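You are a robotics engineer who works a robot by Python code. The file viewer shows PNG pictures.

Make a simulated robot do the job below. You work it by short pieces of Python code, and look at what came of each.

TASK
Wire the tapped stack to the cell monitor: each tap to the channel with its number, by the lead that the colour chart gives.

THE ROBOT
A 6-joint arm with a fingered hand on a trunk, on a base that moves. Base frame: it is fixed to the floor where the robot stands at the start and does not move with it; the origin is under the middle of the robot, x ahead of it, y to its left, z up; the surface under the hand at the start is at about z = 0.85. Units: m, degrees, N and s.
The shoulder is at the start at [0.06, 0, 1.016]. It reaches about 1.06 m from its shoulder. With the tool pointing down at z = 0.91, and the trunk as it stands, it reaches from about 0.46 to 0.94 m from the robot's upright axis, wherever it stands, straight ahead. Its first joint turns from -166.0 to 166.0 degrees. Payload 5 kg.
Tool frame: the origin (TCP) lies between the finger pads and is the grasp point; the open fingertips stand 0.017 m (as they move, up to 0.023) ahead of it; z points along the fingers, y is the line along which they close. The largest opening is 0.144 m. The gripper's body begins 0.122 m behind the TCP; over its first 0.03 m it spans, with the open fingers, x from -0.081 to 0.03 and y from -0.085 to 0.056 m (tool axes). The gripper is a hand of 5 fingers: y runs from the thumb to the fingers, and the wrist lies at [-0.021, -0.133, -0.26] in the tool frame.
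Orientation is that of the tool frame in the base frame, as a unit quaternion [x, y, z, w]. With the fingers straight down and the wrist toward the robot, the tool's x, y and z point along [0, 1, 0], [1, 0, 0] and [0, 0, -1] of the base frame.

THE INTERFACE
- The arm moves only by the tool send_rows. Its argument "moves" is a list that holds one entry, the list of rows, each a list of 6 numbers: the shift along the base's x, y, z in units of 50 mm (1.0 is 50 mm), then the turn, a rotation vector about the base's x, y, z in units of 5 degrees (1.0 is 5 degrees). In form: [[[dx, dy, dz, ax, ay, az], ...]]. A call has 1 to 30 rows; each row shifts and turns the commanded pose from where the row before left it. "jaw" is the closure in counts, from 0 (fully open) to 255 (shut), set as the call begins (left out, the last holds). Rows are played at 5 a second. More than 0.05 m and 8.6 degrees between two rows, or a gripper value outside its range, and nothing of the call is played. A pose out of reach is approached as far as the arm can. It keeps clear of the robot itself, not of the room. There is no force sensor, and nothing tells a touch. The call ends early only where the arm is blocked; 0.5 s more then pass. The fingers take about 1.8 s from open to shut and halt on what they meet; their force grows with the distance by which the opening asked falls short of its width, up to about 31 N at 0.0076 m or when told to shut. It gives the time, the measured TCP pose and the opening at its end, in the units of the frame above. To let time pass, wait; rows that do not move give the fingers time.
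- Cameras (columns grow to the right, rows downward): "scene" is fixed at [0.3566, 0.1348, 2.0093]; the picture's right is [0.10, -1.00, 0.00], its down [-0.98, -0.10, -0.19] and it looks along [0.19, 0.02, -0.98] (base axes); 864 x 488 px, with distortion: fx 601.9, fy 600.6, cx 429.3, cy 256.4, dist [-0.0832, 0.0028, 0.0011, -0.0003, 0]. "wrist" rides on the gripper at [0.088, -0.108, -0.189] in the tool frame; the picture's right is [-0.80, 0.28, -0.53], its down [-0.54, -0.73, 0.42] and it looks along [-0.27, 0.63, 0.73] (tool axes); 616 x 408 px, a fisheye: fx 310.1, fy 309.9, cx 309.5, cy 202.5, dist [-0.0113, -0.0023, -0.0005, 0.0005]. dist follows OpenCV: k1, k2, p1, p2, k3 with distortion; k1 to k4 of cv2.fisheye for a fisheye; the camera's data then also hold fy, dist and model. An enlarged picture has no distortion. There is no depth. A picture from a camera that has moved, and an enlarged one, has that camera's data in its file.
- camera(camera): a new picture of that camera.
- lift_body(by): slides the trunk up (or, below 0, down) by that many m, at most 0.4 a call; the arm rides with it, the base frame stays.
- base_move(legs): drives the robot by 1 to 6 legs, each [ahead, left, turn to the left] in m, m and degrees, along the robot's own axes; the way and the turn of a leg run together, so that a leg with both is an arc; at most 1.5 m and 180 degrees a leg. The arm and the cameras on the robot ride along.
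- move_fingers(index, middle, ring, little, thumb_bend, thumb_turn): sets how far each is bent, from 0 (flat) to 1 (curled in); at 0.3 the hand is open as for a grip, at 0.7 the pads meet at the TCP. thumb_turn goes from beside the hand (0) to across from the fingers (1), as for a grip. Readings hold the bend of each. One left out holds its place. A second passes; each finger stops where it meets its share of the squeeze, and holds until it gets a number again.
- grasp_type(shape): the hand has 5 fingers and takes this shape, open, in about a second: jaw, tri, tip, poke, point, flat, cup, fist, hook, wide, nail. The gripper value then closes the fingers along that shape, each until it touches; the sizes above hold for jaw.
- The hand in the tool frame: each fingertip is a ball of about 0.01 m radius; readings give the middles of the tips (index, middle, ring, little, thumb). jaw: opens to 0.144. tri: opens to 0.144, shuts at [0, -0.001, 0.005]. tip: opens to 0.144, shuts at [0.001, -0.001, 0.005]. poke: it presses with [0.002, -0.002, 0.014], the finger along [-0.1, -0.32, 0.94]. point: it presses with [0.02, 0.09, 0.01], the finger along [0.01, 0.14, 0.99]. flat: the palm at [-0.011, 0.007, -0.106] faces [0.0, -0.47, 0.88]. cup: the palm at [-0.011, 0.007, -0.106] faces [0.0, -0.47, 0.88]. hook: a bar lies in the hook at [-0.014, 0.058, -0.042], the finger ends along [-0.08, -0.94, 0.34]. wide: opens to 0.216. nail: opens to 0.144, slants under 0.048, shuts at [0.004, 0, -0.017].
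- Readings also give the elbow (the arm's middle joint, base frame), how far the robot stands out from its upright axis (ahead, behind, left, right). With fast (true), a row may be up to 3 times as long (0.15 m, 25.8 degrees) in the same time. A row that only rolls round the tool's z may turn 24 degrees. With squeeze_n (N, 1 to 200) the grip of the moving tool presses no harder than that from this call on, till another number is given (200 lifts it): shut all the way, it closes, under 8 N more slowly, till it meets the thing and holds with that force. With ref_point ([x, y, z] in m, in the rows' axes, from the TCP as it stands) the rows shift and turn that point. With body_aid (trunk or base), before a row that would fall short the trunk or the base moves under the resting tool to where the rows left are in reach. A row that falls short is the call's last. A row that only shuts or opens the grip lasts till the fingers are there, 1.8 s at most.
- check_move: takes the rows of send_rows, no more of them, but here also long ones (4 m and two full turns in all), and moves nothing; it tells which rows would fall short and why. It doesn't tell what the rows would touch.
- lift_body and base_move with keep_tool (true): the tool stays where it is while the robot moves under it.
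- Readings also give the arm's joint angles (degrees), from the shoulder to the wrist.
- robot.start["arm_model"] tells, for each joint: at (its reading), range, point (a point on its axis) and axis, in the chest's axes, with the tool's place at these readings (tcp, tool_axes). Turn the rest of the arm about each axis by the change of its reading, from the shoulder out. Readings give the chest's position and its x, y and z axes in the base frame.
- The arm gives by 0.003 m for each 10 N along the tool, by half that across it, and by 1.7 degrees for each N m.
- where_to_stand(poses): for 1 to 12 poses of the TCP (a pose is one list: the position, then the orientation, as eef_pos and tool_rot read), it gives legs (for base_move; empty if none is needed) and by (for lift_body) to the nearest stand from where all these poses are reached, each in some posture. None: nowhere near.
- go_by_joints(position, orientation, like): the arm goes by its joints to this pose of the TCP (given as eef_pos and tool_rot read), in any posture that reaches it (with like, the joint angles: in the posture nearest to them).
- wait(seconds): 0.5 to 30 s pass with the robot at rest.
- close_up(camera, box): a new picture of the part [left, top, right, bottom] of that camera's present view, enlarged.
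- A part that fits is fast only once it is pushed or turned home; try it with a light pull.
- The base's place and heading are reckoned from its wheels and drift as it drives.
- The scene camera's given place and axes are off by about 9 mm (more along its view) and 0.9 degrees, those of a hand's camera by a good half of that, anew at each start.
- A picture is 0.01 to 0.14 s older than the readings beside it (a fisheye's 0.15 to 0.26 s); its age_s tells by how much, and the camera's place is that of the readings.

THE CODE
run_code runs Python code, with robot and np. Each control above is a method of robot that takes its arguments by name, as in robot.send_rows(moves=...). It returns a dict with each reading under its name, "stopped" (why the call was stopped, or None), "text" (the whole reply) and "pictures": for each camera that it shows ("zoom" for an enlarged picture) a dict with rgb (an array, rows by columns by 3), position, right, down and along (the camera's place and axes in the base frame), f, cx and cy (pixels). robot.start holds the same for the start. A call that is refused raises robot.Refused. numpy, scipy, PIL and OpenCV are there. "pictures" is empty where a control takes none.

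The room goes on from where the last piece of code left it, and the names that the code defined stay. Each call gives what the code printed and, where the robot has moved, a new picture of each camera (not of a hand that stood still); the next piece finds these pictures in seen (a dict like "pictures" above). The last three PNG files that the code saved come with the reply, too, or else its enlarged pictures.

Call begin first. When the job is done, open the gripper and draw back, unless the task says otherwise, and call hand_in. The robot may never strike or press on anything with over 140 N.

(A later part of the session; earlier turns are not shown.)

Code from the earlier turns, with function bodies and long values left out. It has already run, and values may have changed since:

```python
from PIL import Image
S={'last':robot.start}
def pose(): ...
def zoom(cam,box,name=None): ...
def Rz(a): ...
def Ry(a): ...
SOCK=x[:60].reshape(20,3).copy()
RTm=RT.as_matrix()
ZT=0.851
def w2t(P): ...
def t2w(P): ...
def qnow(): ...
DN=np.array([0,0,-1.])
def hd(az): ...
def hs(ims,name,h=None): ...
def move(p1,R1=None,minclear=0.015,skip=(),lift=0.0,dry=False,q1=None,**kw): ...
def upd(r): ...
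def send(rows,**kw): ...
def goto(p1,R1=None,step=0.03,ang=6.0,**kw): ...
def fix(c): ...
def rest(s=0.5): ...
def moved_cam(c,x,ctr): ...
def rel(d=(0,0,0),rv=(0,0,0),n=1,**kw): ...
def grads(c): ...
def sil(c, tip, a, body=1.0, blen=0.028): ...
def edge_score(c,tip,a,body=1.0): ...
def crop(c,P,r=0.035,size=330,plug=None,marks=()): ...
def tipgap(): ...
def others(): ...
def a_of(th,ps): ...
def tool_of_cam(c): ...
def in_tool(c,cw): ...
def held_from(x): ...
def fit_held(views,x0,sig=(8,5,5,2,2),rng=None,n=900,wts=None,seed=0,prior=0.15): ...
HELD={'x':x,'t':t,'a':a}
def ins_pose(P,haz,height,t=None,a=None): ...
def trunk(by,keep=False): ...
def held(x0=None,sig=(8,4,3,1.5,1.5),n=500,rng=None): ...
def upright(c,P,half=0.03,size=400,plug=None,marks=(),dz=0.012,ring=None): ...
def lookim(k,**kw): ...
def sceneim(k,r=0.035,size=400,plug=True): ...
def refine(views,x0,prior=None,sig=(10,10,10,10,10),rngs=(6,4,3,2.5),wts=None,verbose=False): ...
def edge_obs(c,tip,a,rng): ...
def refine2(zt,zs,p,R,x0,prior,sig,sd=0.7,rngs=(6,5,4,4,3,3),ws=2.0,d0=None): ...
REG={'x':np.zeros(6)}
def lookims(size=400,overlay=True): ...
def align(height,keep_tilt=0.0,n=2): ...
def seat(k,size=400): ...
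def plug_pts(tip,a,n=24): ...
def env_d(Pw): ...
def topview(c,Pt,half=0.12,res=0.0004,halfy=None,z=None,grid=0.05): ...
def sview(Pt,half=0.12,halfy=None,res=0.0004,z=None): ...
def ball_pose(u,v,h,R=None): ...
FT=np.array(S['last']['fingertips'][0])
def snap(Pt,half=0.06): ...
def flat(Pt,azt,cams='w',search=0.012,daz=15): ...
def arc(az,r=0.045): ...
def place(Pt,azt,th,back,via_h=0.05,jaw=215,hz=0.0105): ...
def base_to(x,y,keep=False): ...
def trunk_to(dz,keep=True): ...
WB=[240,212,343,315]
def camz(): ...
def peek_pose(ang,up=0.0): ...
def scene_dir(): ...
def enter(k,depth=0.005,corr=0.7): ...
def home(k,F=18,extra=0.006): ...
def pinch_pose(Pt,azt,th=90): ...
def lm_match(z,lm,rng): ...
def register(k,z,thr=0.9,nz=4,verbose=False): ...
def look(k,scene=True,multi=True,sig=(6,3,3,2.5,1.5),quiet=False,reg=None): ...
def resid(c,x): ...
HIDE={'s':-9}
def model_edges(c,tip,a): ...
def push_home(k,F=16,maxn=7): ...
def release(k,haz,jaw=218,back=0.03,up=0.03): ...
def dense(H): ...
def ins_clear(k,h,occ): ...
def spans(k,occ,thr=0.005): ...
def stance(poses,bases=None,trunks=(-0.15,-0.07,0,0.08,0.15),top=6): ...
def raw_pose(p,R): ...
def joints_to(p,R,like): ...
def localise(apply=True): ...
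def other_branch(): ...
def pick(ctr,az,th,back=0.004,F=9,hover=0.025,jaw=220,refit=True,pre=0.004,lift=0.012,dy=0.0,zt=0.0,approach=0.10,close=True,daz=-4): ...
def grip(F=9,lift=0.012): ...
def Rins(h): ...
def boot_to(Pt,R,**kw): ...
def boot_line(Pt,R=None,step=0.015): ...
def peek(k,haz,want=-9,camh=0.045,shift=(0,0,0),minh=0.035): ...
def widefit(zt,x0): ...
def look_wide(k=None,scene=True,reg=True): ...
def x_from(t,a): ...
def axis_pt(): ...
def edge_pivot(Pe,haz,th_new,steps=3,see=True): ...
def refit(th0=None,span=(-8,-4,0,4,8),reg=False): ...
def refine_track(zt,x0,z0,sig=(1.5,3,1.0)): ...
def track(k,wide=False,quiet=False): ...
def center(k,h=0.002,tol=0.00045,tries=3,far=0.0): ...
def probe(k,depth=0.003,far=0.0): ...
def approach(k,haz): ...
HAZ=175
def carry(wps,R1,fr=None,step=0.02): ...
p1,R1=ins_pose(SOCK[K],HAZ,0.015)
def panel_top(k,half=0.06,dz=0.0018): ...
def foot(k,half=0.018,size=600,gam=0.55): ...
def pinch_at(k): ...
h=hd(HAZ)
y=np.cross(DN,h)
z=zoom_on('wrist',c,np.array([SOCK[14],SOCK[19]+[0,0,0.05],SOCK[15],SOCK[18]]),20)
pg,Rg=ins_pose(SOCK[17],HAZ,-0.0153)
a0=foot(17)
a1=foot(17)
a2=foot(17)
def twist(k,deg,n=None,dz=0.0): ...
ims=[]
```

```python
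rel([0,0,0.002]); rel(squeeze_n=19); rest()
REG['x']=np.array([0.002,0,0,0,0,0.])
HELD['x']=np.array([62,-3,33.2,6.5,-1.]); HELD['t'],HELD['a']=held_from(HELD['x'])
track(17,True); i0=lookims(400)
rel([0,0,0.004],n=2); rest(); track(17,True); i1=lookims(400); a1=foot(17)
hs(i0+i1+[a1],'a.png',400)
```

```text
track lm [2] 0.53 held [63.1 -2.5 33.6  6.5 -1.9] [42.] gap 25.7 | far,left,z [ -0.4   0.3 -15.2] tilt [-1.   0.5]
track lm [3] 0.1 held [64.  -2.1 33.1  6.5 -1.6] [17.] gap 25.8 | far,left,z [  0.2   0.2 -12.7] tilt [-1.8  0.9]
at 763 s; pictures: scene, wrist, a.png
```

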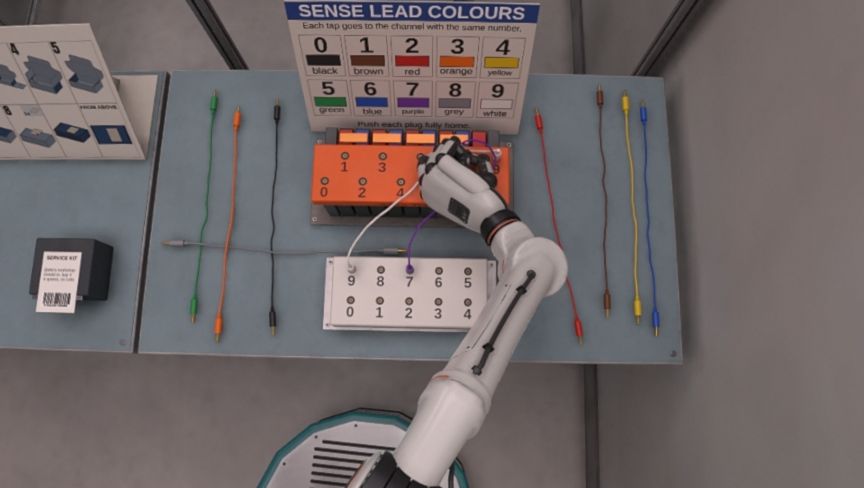

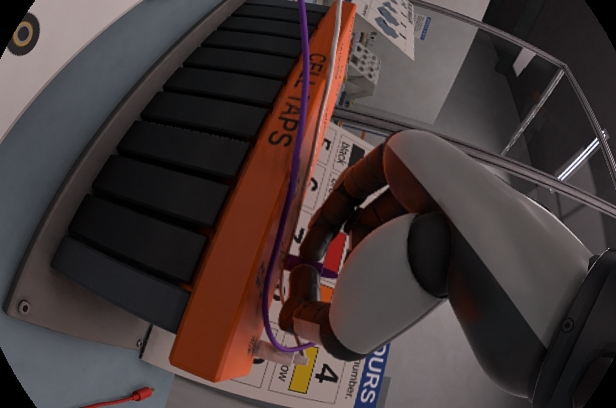

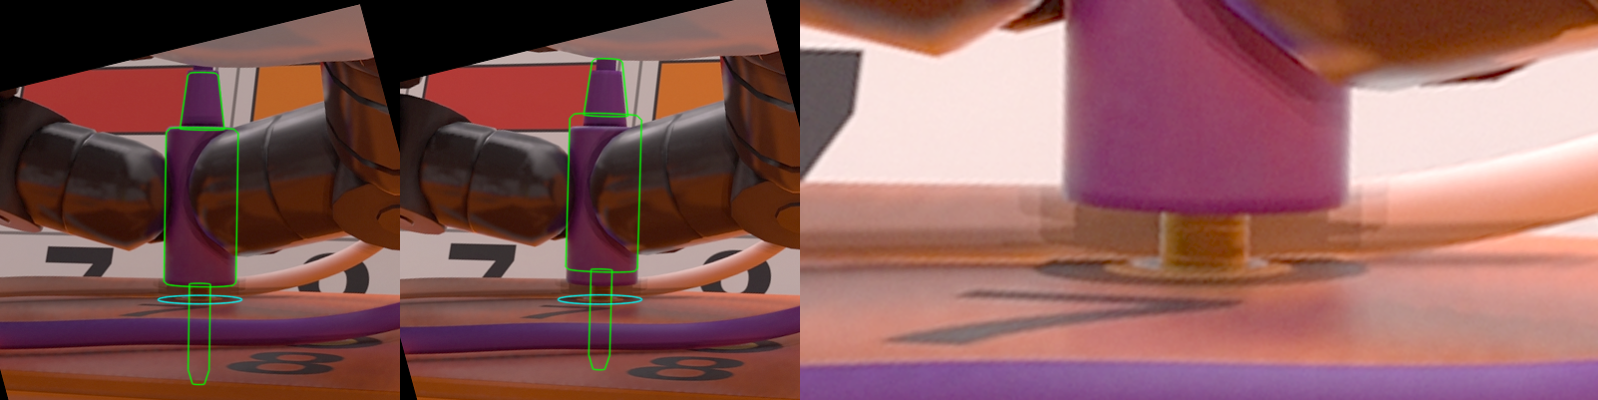

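```python
def track2(k,das=(0,1,2,3,4,5,-1,-2,-3,-4,-5)):
    z=fix(zoom('wrist',WB)); zt=in_tool(z,z); x0=HELD['x'].copy(); p,R=tool_of_cam(moved_cam(z,REG['x'],SOCK[k]))
    HIDE['s']=-((p+R@HELD['t'])-SOCK[k])[2]*1000
    rs=[refine_track(zt,x0+[0,0,da,0,0],(0,0,0)) for da in das]; HIDE['s']=-9
    HELD['x']=max(rs,key=lambda r:r[2])[0]; HELD['t'],HELD['a']=held_from(HELD['x'])
    return track(k)
ims=[]
track2(17); ims+=lookims(400)
rel([0,0,0.003],n=2); rest(); track2(17); ims+=lookims(400); print(S['last']['fingertips'])
hs(ims,'a.png',400)
```

```text
track lm [3] 0.1 held [63.5 -2.3 35.6  6.5 -1.5] [44.] gap 25.8 | far,left,z [  0.3  -0.1 -15.2] tilt [-1.3  0.7]
track lm [7] 0.2 held [64.9 -1.7 35.   6.5 -1.7] [49.] gap 26.0 | far,left,z [ 1.3  0.4 -9.9] tilt [-2.6  1.4]
[[0.0053, 0.0111, -0.0155], [-0.012, -0.003, -0.0834], [-0.0361, -0.0058, -0.0933], [-0.0535, -0.0071, -0.1016], [0.0045, -0.0147, -0.0186]]
at 764 s; pictures: scene, wrist, a.png
```

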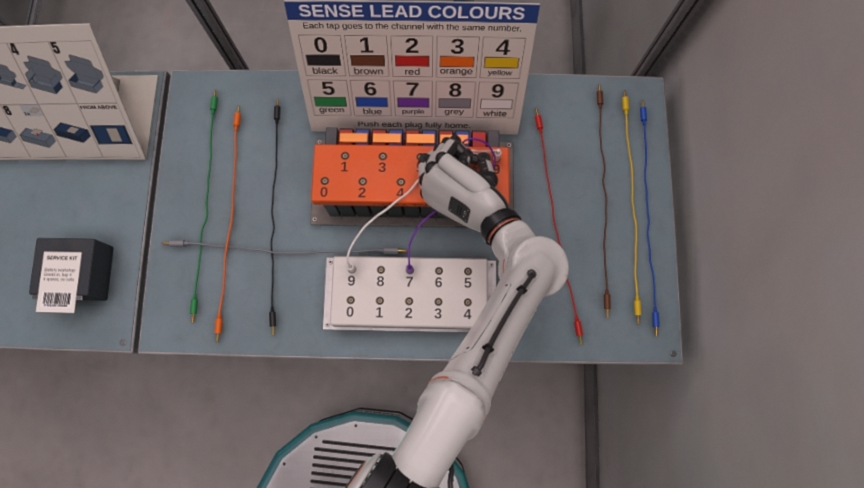

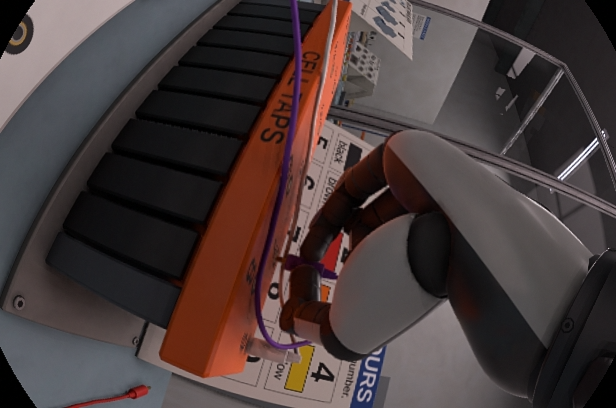

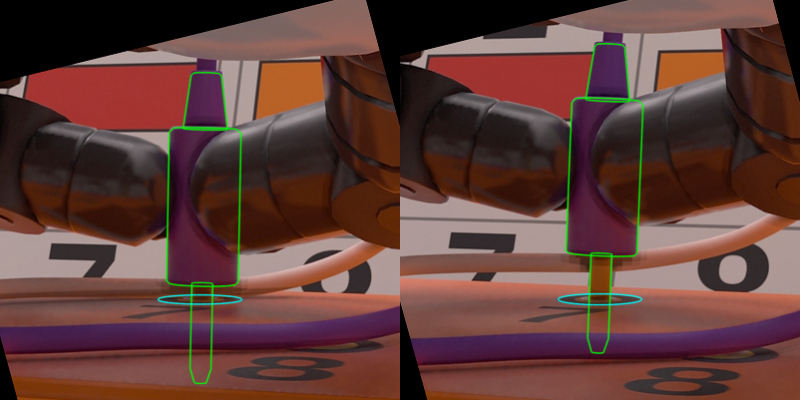

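```python
rel([0,0,-0.003],n=2); rest(); track2(17); a0=foot(17,half=0.03)
rel(jaw=218,squeeze_n=9); rest(); e,zc=pinch_at(17); a1=foot(17,half=0.03)
rel([0,0,0.014-e[2]]-y*(e@y-0.001),n=3); rest(); e,zc=pinch_at(17); a2=foot(17,half=0.03)
Image.fromarray(np.vstack([a0,a1,a2])).save('a.png')
```

```text
track lm [4] 0.71 held [65.  -1.6 33.8  6.5 -1.9] [48.] gap 25.8 | far,left,z [  0.4   0.1 -10.4] tilt [-2.9  1.5]
pinch h,y,z mm [ 5.3  1.2 22.6] lm [7] gap 43.0
pinch h,y,z mm [ 6.2  1.4 14.7] lm [1] gap 43.0
at 769 s; pictures: scene, wrist, a.png
```

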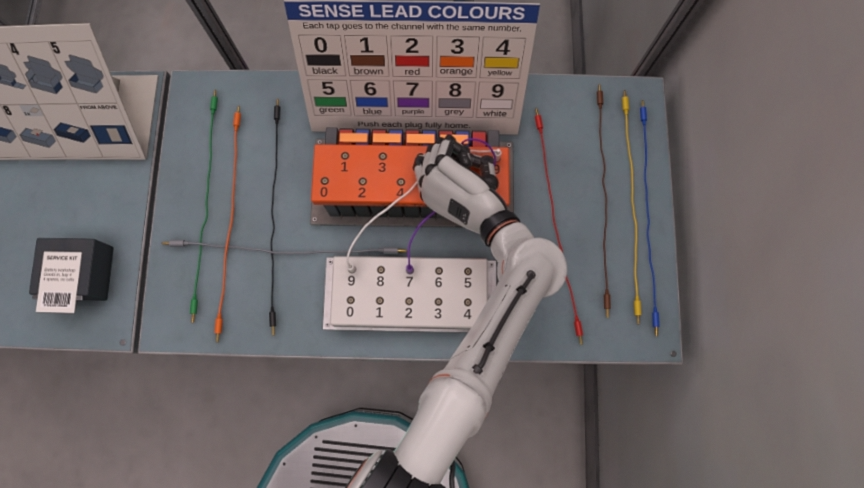

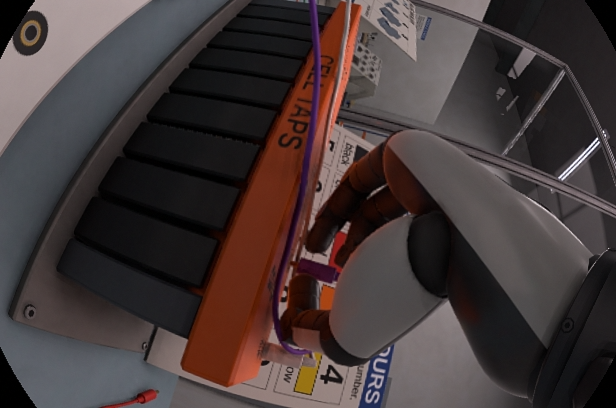

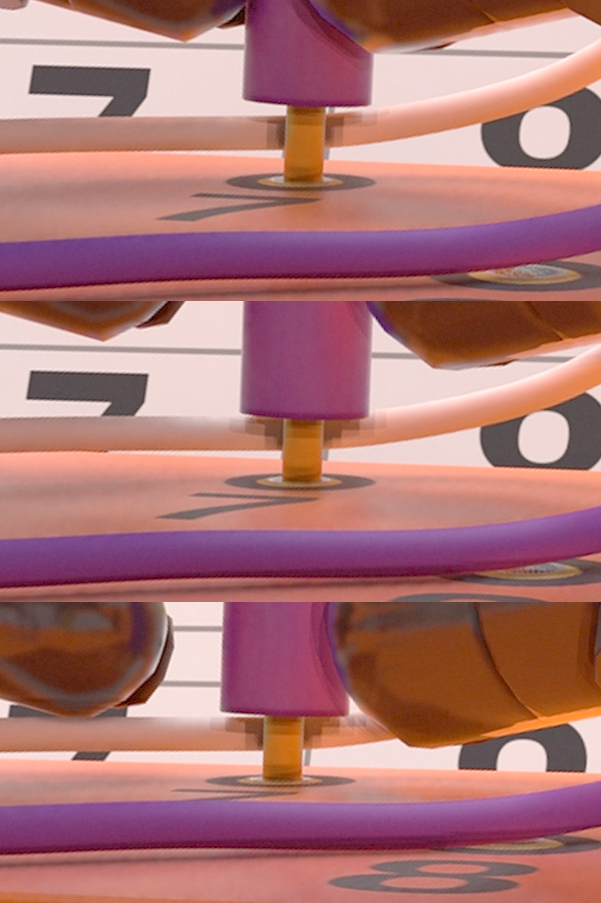

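```python
rel([0,0,-0.002]-y*0.001); rest()
rel(-h*0.007,n=3); rest(); e,zc=pinch_at(17); a0=foot(17,half=0.03)
rel(-h*0.007-y*0.0005,n=3); rest(); e,zc=pinch_at(17); a1=foot(17,half=0.03)
Image.fromarray(np.vstack([a0,a1])).save('a.png')
hs([sview((0.75,0.07),0.08,0.06,0.0002,z=0.98)],'b.png')
```

```text
pinch h,y,z mm [-0.2 -0.2 12. ] lm [1] gap 43.0
pinch h,y,z mm [-5.3  0.2 12.9] lm [1] gap 41.3
at 773 s; pictures: scene, wrist, a.png, b.png
```

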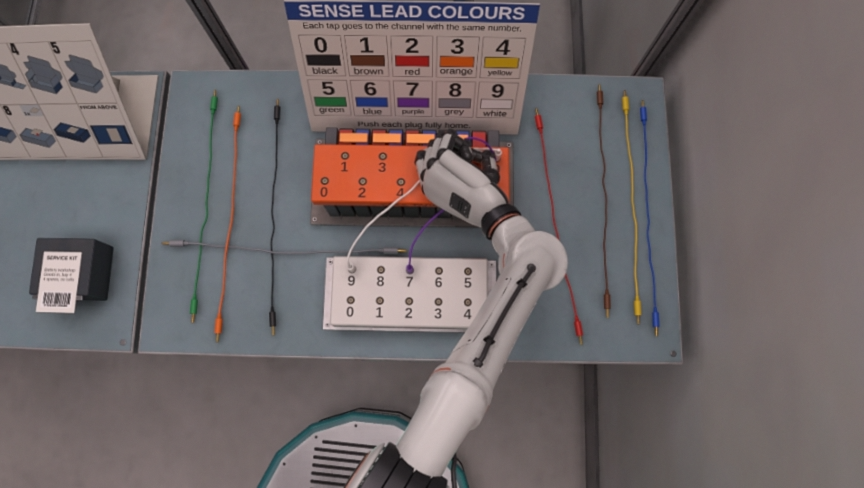

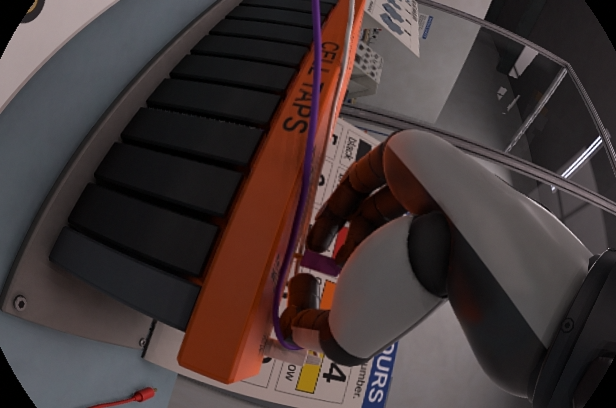

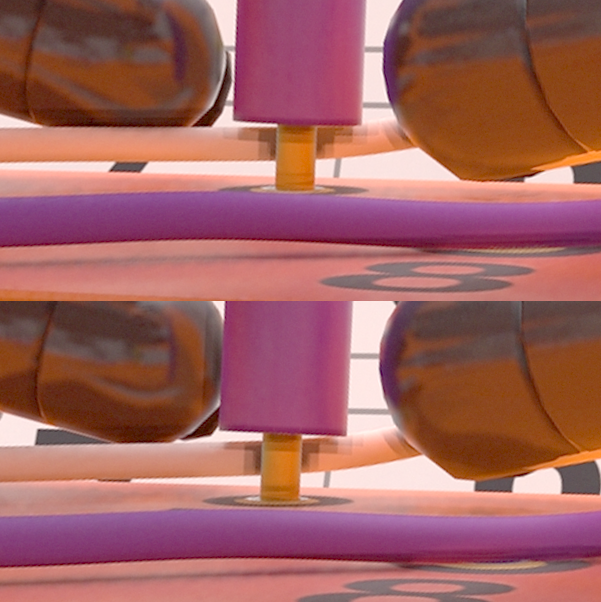

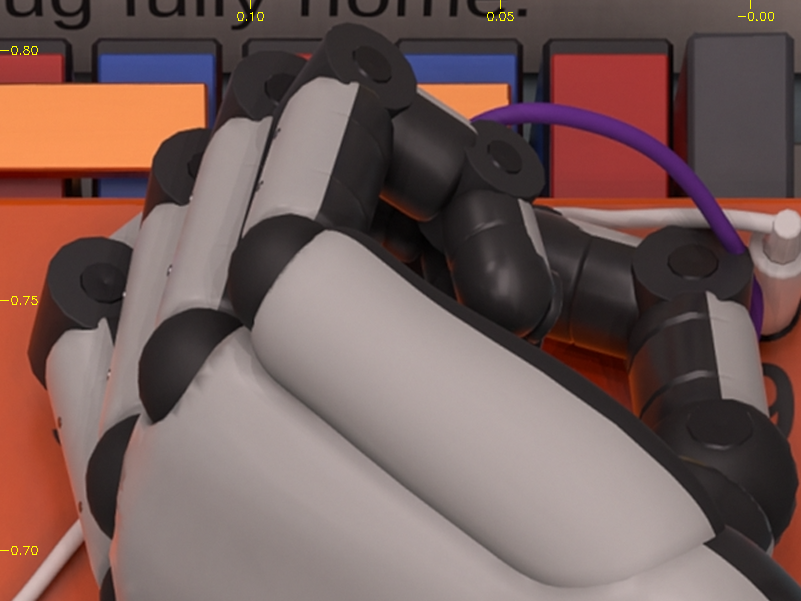

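```python
rel(h*0.012+[0,0,0.002],n=4); rest(); a0=foot(17,half=0.03)
rel(h*0.012+[0,0,0.008],n=3); rel(h*0.02+[0,0,0.012],n=3); rel(h*0.03+[0,0,0.02],n=3); rest()
e,zc=pinch_at(17); a1=foot(17,half=0.03)
Image.fromarray(np.vstack([a0,a1])).save('a.png')
hs([sview((0.75,0.07),0.08,0.05,0.0002,z=0.982)],'b.png')
```

```text
pinch h,y,z mm [64.6  0.4 54.1] lm [13] gap 43.1
at 778 s; pictures: scene, wrist, a.png, b.png
```

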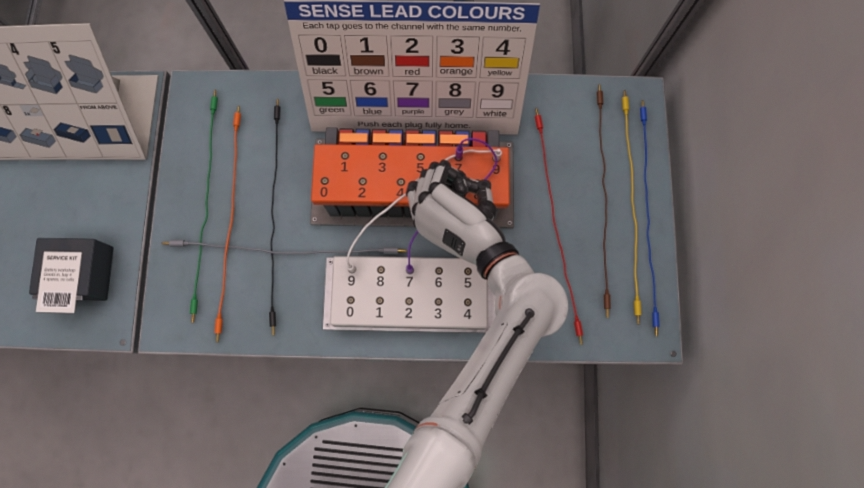

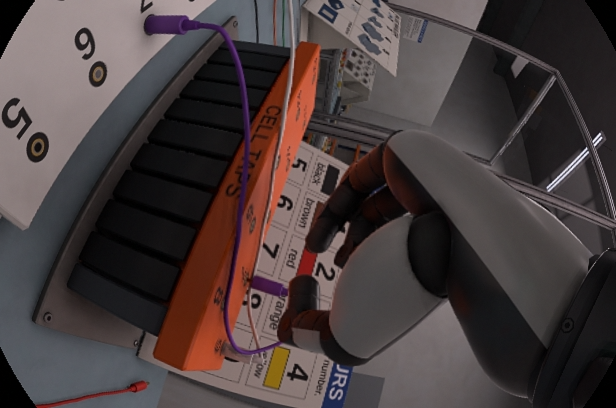

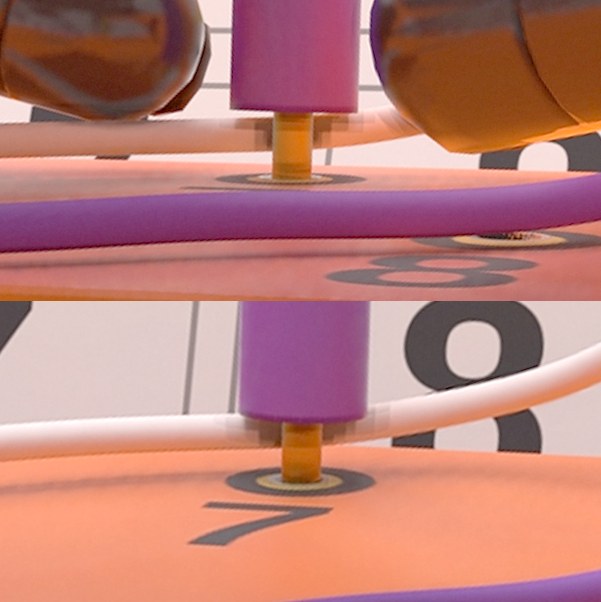

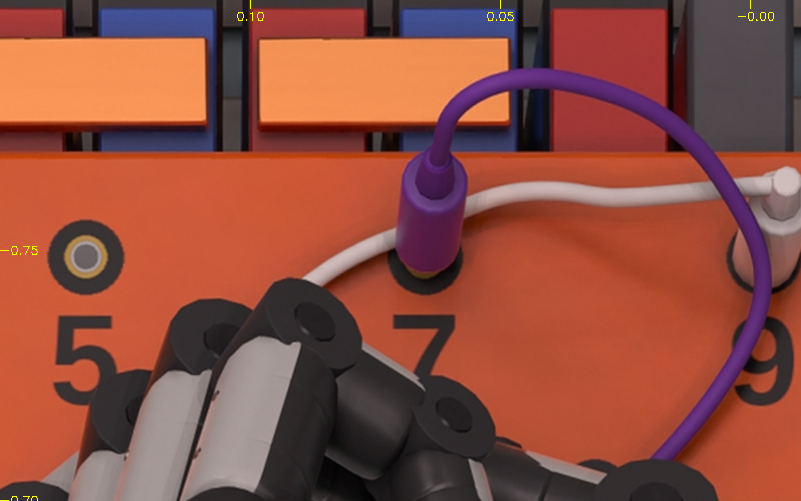

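```python
def to_pinch(k,hh,yy,zz,e=None,n=3):
    h=hd(HAZ); y=np.cross(DN,h)
    if e is None: e,_=pinch_at(k)
    d=h*hh+y*yy+np.array([0,0,zz])-e; rel(d,n=max(n,int(np.linalg.norm(d)/0.01))); rest()
to_pinch(17,0.03,0.0,0.03); to_pinch(17,0.007,0.0,0.0225); e,zc=pinch_at(17)
rel(jaw=255,squeeze_n=9); rest(0.8); rel(squeeze_n=14); rest()
HELD['x']=np.array([62,-3,33.5,6.5,-1.]); HELD['t'],HELD['a']=held_from(HELD['x'])
track2(17); ims=lookims(400)
rel([0,0,-0.003],n=2); rest(); track2(17); ims+=lookims(400)
hs(ims+[foot(17)],'a.png',400)
```

```text
pinch h,y,z mm [64.6  0.4 54.1] lm [13] gap 43.1
pinch h,y,z mm [31.4 -0.7 30. ] lm [12] gap 43.1
pinch h,y,z mm [ 5.9  1.5 22.1] lm [6] gap 43.1
track lm [5] 0.09 held [63.4 -2.4 33.5  6.5 -2.2] [26.] gap 26.5 | far,left,z [ -1.2  -0.3 -11.4] tilt [-1.2  0.6]
track lm [4] 0.28 held [64.5 -1.9 32.2  6.5 -2.3] [36.] gap 25.7 | far,left,z [ -1.4   0.1 -11.6] tilt [-2.3  1.2]
at 786 s; pictures: scene, wrist, a.png
```

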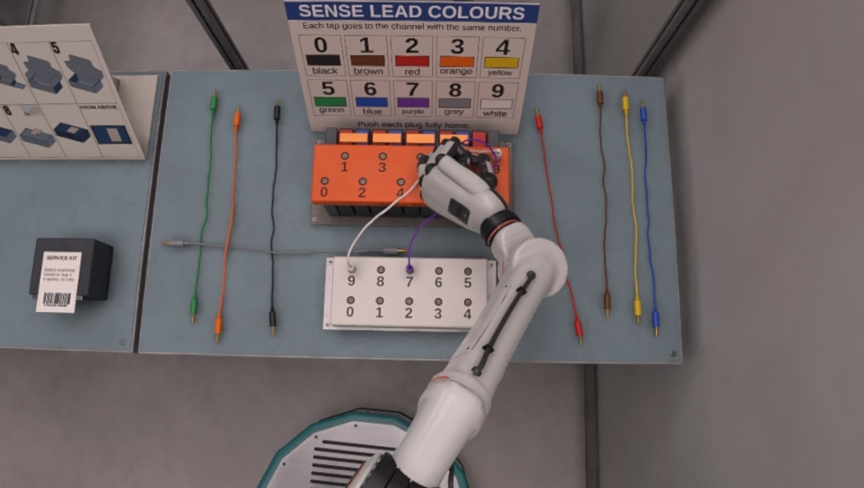

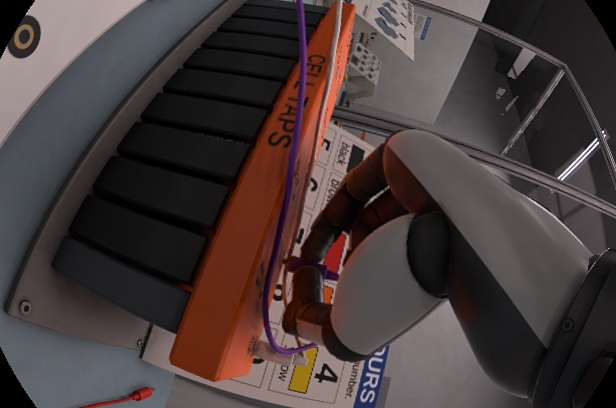

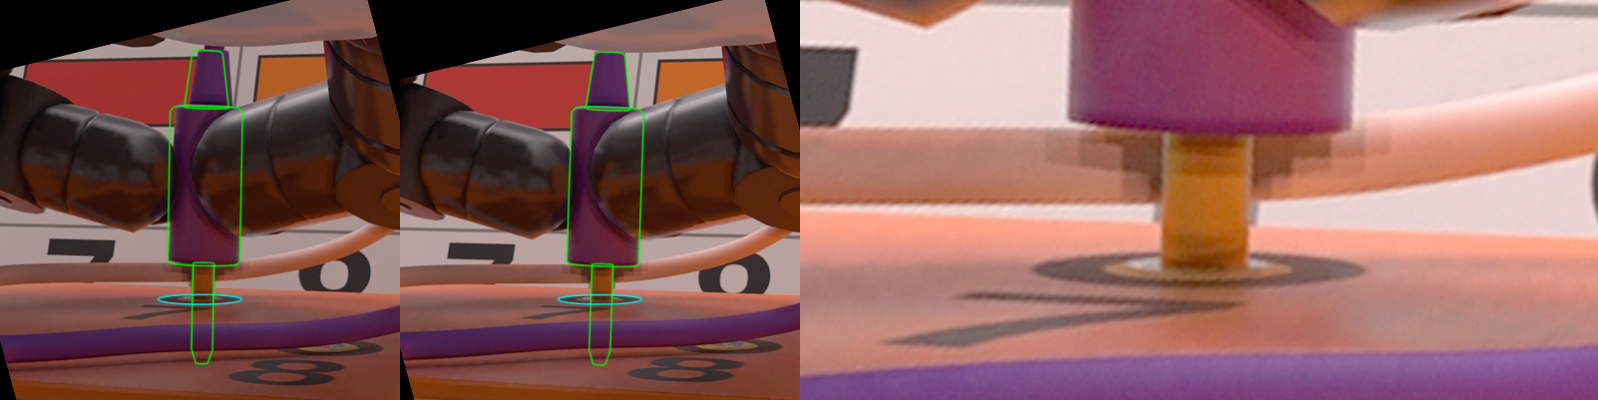

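```python
rel(squeeze_n=19)
for i in range(7):
    rel([0,0,-0.001]); rest(); e,a=track2(17,(0,-0.7,0.7,-1.5))
    if e[2]<-0.0137 or tipgap()<23: break
hs(lookims(400)+[foot(17)],'a.png',400)
```

```text
track lm [4] 0.11 held [64.3 -2.  32.6  6.5 -1.9] [35.] gap 26.7 | far,left,z [ -1.2   0.1 -11.8] tilt [-2.   1.1]
track lm [3] 0.1 held [64.3 -1.9 32.6  6.5 -1.8] [34.] gap 26.2 | far,left,z [ -0.8   0.  -11.8] tilt [-2.   1.1]
track lm [3] 0.1 held [63.8 -2.2 32.6  6.5 -1.8] [36.] gap 26.2 | far,left,z [ -0.9  -0.  -12.8] tilt [-1.5  0.9]
track lm [2] 0.3 held [64.  -2.1 32.5  6.5 -1.7] [34.] gap 26.2 | far,left,z [ -0.4   0.2 -13. ] tilt [-1.8  1. ]
track lm [3] 0.1 held [64.1 -2.1 32.4  6.5 -1.6] [36.] gap 26.2 | far,left,z [ -0.7  -0.1 -13. ] tilt [-1.7  1. ]
track lm [3] 0.1 held [63.9 -2.1 32.4  6.5 -1.5] [37.] gap 26.2 | far,left,z [ -0.8  -0.  -13.4] tilt [-1.5  0.8]
track lm [3] 0.1 held [63.8 -2.2 32.4  6.5 -1.6] [34.] gap 26.2 | far,left,z [ -0.5  -0.  -13.7] tilt [-1.3  0.7]
at 793 s; pictures: scene, wrist, a.png
```

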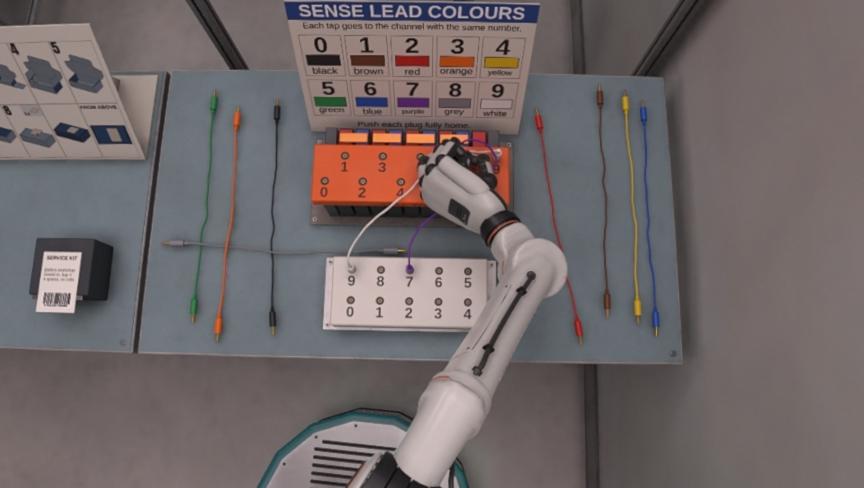

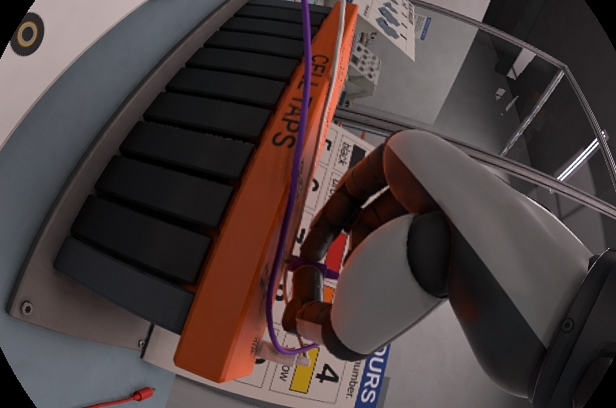

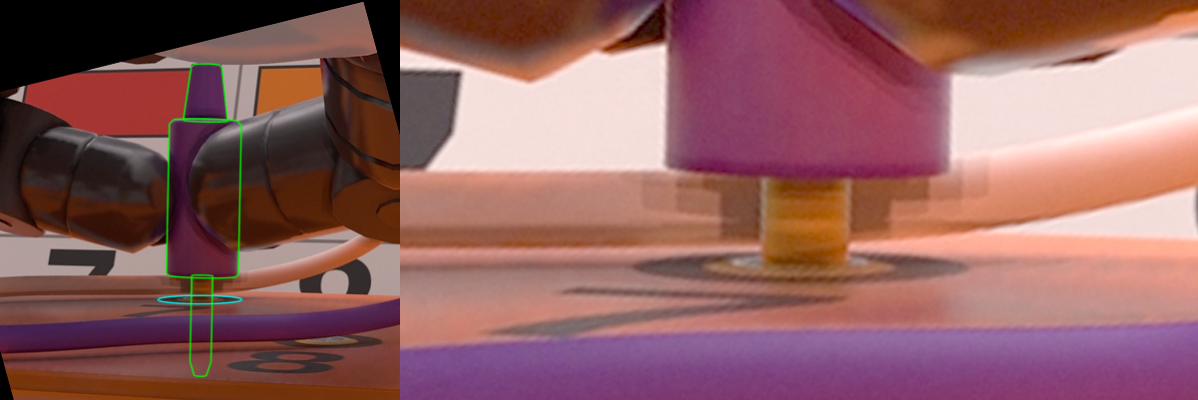

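```python
for i in range(4):
    rel([0,0,-0.001]); rest(); e,a=track2(17,(0,-0.7,0.7,-1.5))
    if e[2]<-0.0144 or tipgap()<23: break
a0=foot(17)
rel([0,0,0.005],n=2); rel(jaw=218,squeeze_n=9); rest(); a1=foot(17)
rel(h*0.012+[0,0,0.004],n=3); rel(h*0.02+[0,0,0.012],n=3); rel(h*0.04+[0,0,0.04],n=3); rel(h*0.03+[0,0,0.04],n=2); rest()
upd(robot.grasp_type(shape='poke')); rest()
print(S['last']['fingertips'],FT)
Image.fromarray(np.vstack([a0,a1])).save('a.png')
```

```text
track lm [1] 1.13 held [63.7 -2.3 32.3  6.5 -1.5] [35.] gap 26.2 | far,left,z [ -0.5   0.2 -15.2] tilt [-1.4  0.7]
[[0.0037, 0.0012, 0.0048], [-0.0117, -0.0058, -0.0662], [-0.0357, -0.01, -0.0793], [-0.0532, -0.0116, -0.0876], [0.0077, -0.0045, -0.0583]] [0.0028 0.0007 0.0038]
at 803 s; pictures: scene, wrist, a.png
```

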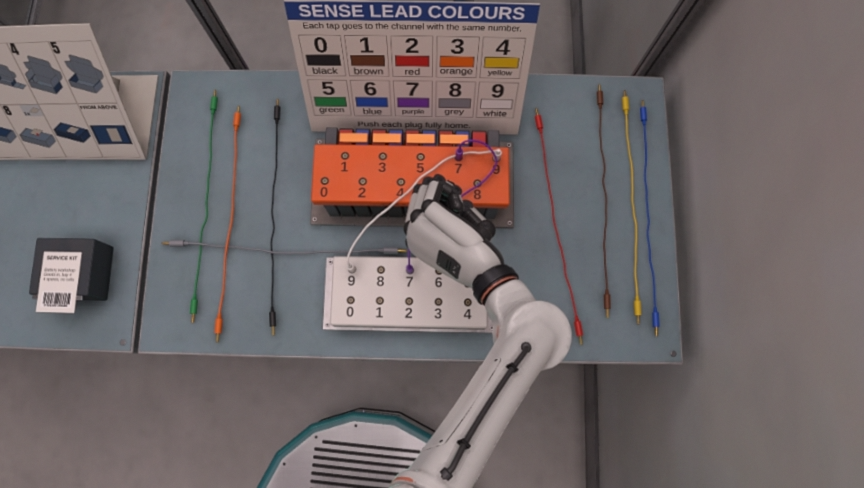

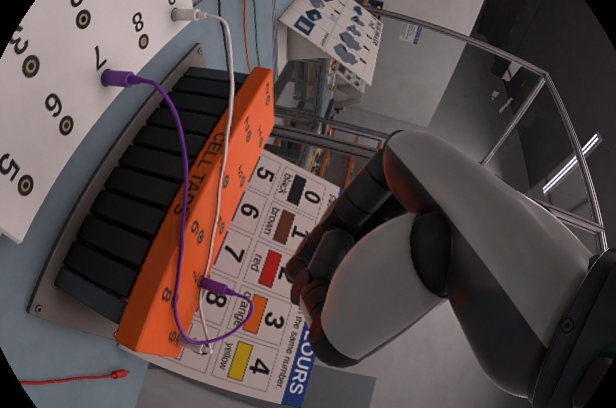

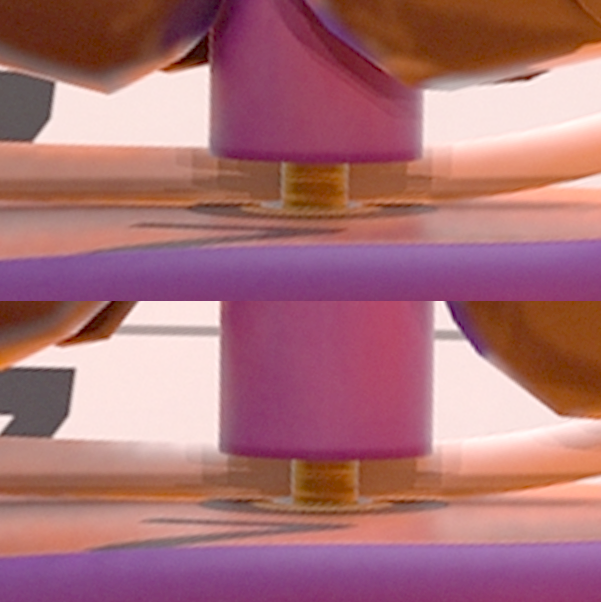

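```python
p,R=pose(); f=R.apply([-0.1,-0.32,0.94]); print(f)
az=np.degrees(np.arctan2(f[1],f[0])); el=np.degrees(np.arcsin(-f[2]))
Rk=Rz(0)*Ry(42-el)*Rz(-az)*R
print(Rk.apply([-0.1,-0.32,0.94]),Rk.as_matrix())
HS_=0.978-ZT
def bp(u,v,hh,R=None): return ball_pose(u,v,HS_+hh,R or Rk)
for P in ((0.70,0.033,0.05),(0.735,0.033,0.0115),(0.77,0.033,0.0115)):
    p1,R1=bp(*P); print(move(p1,R1,dry=True,minclear=-0.02))
p1,R1=bp(0.70,0.033,0.06); move(p1,R1); rest()
p1,R1=bp(0.73,0.033,0.022); goto(p1,R1,step=0.012); rest()
REG['x']=np.zeros(6); z=fix(zoom('wrist',WB)); zc,js,xr=register(17,z); pc,Rc=tool_of_cam(zc); print(js,w2t(pc+Rc@np.array(S['last']['fingertips'][0])))
hs([upright(zc,t2w([0.75,0.033,0.978]),half=0.06,dz=0.02,size=600),sview((0.75,0.05),0.08,0.06,0.0002,z=0.982)],'a.png',600)
```

```text
[ 0.8492 -0.372  -0.3694]
[ 0.7411  0.     -0.6684] [[-0.7366 -0.2875  0.6122]
 [-0.1113  0.9443  0.3096]
 [-0.6671  0.1599 -0.7276]]
{'n': 7, 'clear': (0.0489, 'plug19', 5), 'margin': 41.8, 'q6': 76.6, 'end': [33, 57, 44, -82, -117, 64]}
{'n': 7, 'clear': (0.0101, 'plug19', 5), 'margin': 25.6, 'q6': 76.2, 'end': [32, 69, 28, -81, -118, 69]}
Traceback (most recent call last):
  File "code132", line 8, in <module>
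    p1,R1=bp(*P); print(move(p1,R1,dry=True,minclear=-0.02))
                        ~~~~^^^^^^^^^^^^^^^^^^^^^^^^^^^^^^^
  File "code18", line 46, in move
    if best is None: raise RuntimeError(f'no path {cands}')
                     ^^^^^^^^^^^^^^^^^^^^^^^^^^^^^^^^^^^^^^
RuntimeError: no path [None]
at 803 s; pictures: none, as the robot has not moved
```

```python
Rk=Rz(-3)*Ry(38-el)*Rz(-az)*R
o=stance([bp(0.70,0.033,0.05),bp(0.775,0.033,0.0115),ins_pose(SOCK[17],175,-0.018)],bases=[(-0.079,0.283),(-0.03,0.283),(-0.03,0.2),(0,0.25)],trunks=(-0.07,0,0.08),top=10)
```

```text
(142, (0, 0.25), -0.07, [[35, 30, 69, -80, -115, 62], [31, 43, 54, -82, -112, 64], [28, 17, 101, -78, -68, 16]])
(144, (0, 0.25), 0, [[35, 32, 76, -84, -109, 51], [31, 45, 61, -84, -106, 53], [28, 22, 105, -73, -68, 5]])
(145, (-0.03, 0.2), -0.07, [[30, 30, 70, -83, -108, 61], [27, 43, 53, -84, -106, 63], [22, 18, 100, -78, -62, 15]])
(147, (0, 0.25), 0.08, [[35, 36, 81, -86, -103, 40], [31, 49, 66, -86, -100, 43], [28, 29, 107, -66, -68, -6]])
(149, (-0.03, 0.2), 0, [[30, 32, 77, -85, -103, 50], [27, 45, 60, -86, -100, 53], [22, 23, 104, -71, -62, 4]])
(150, (-0.03, 0.283), 0, [[36, 40, 63, -82, -113, 57], [32, 55, 43, -82, -112, 63], [30, 28, 96, -75, -69, 9]])
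(152, (-0.03, 0.283), 0.08, [[36, 43, 69, -85, -107, 46], [32, 58, 49, -84, -106, 52], [30, 35, 98, -69, -69, -1]])
(152, (-0.03, 0.2), 0.08, [[30, 36, 82, -87, -97, 39], [27, 49, 65, -87, -95, 43], [22, 30, 106, -64, -63, -8]])
(157, (-0.03, 0.283), -0.07, [[36, 39, 55, -78, -120, 69], [32, 57, 31, -77, -119, 76], [30, 23, 92, -79, -71, 19]])
(181, (0, 0.25), 0.08, [[35, 36, 81, 29, 103, 156], [31, 49, 66, 32, 100, 161], [28, 29, 107, 76, 68, 137]])
at 803 s; pictures: none, as the robot has not moved
```

```python
rel([-0.03,0,0.04],n=2)
base_to(-0.03,0.25,keep=True); trunk_to(0.04); rest(); localise()
p1,R1=bp(0.70,0.033,0.06); move(p1,R1); rest()
p1,R1=bp(0.73,0.033,0.022); goto(p1,R1,step=0.012); rest()
def ftip(k=17):
    z=fix(zoom('wrist',WB)); zc,js,xr=register(k,z); pc,Rc=tool_of_cam(zc); P=w2t(pc+Rc@np.array(S['last']['fingertips'][0])); print('tip',js[:1],np.round(P-[0,0,SOCK[k][2]],4)); return P,zc
REG['x']=np.zeros(6); P,zc=ftip()
hs([upright(zc,t2w([0.75,0.033,0.978]),half=0.06,dz=0.02,size=600),sview((0.75,0.05),0.08,0.06,0.0002,z=0.982)],'a.png',600)
```

```text
base [-0.03   0.251  1.095]
localise n 13 shift mm [1.3 0.5 0.2] deg [-0.03 -0.07 -0.01] rms 0.42
tip [17] [0.7312 0.0341 0.0203]
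at 811 s; pictures: scene, wrist, a.png
```

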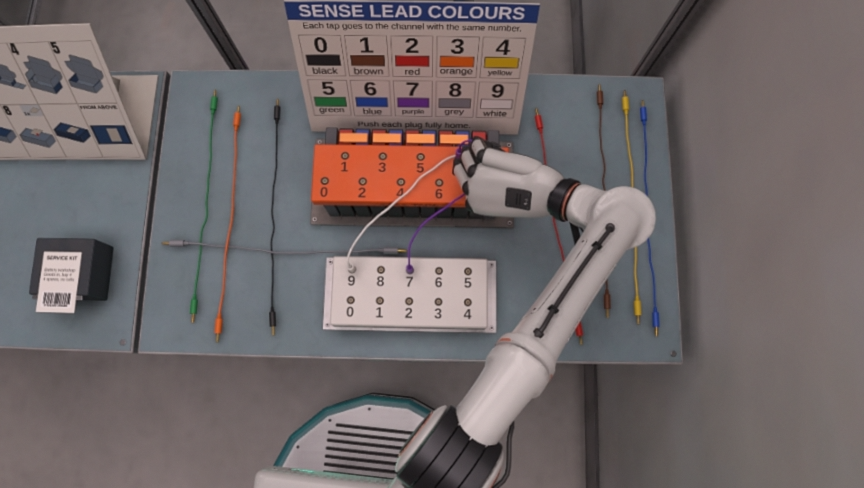

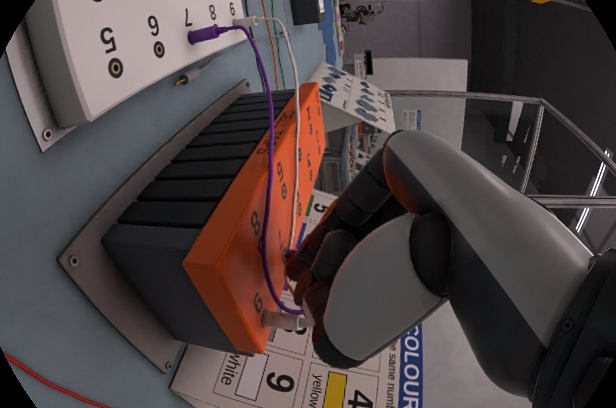

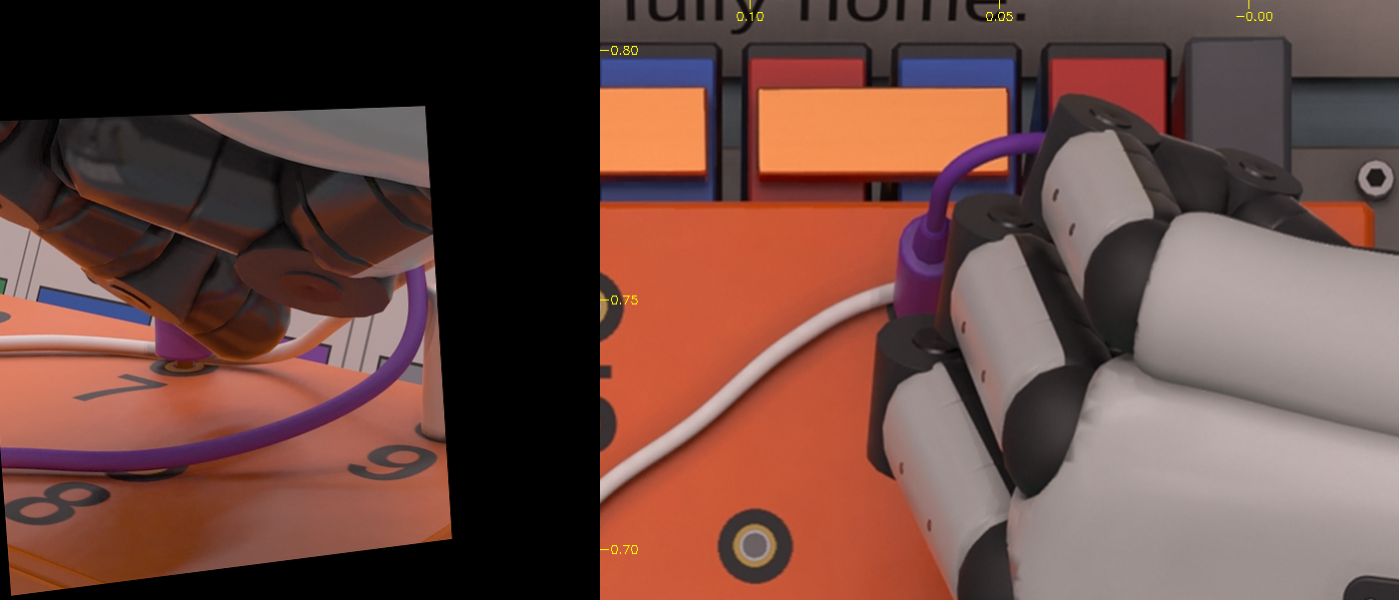

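```python
U=RTm[:,0]; V=RTm[:,1]
rel([0,0,-0.009],n=2); rest(); P,zc=ftip(); ims=[]
def vw(zc): 
    im=upright(zc,t2w([0.755,0.045,0.978]),half=0.04,dz=0.012,size=450); return (255*(np.asarray(im)/255.)**0.7).astype(np.uint8)
for d in (0.018,0.008,0.008):
    rel(U*d,n=3); rest(); P,zc=ftip(); ims.append(vw(zc))
hs(ims,'a.png',450)
```

```text
tip [15] [0.7321 0.0341 0.0113]
tip [14] [0.7492 0.0343 0.012 ]
tip [15] [0.7585 0.0343 0.0117]
tip [15] [0.7645 0.0306 0.0125]
at 817 s; pictures: scene, wrist, a.png
```

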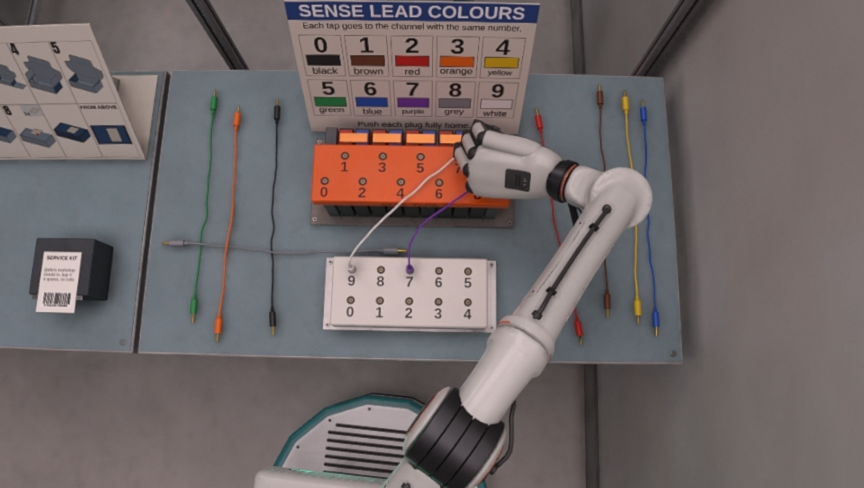

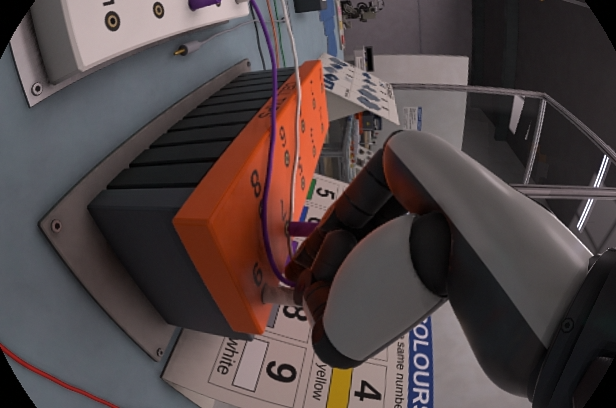

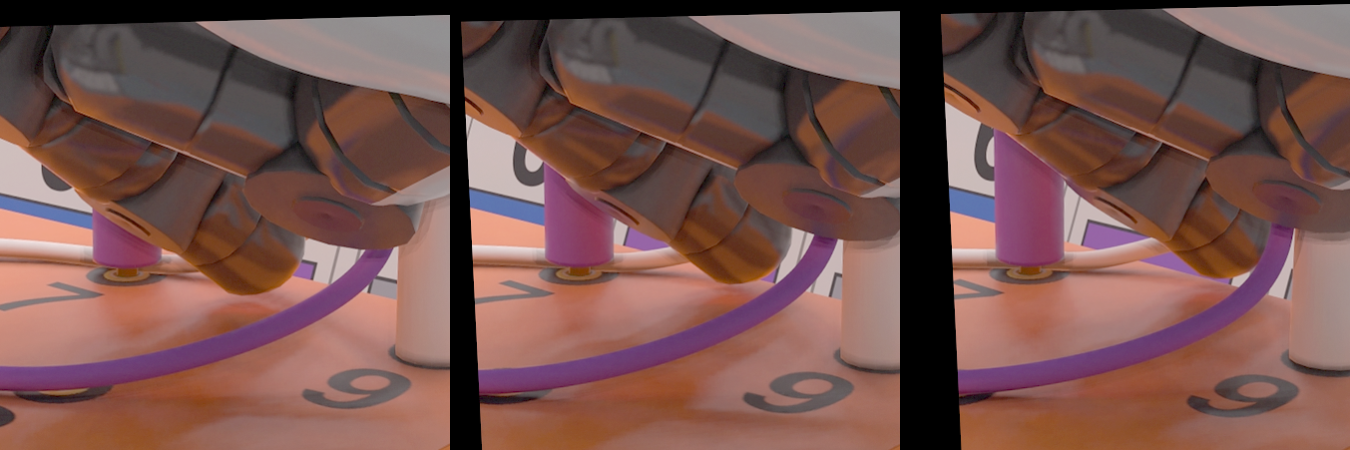

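```python
rel(-U*0.012,n=3); rest(); P,zc=ftip(); ims=[vw(zc)]
rel(-U*0.022+[0,0,0.002],n=4); rest(); P,zc=ftip(); ims.append(vw(zc))
rel(-U*0.025+[0,0,0.025],n=4); rest(); P,zc=ftip(); ims.append(vw(zc))
hs(ims,'a.png',450); hs([foot(17),sview((0.74,0.07),0.1,0.06,0.00025,z=0.982)],'b.png',400)
```

```text
tip [16] [0.7537 0.0326 0.0128]
tip [18] [0.7308 0.0337 0.0145]
tip [23] [0.7067 0.0329 0.0401]
at 822 s; pictures: scene, wrist, a.png, b.png
```

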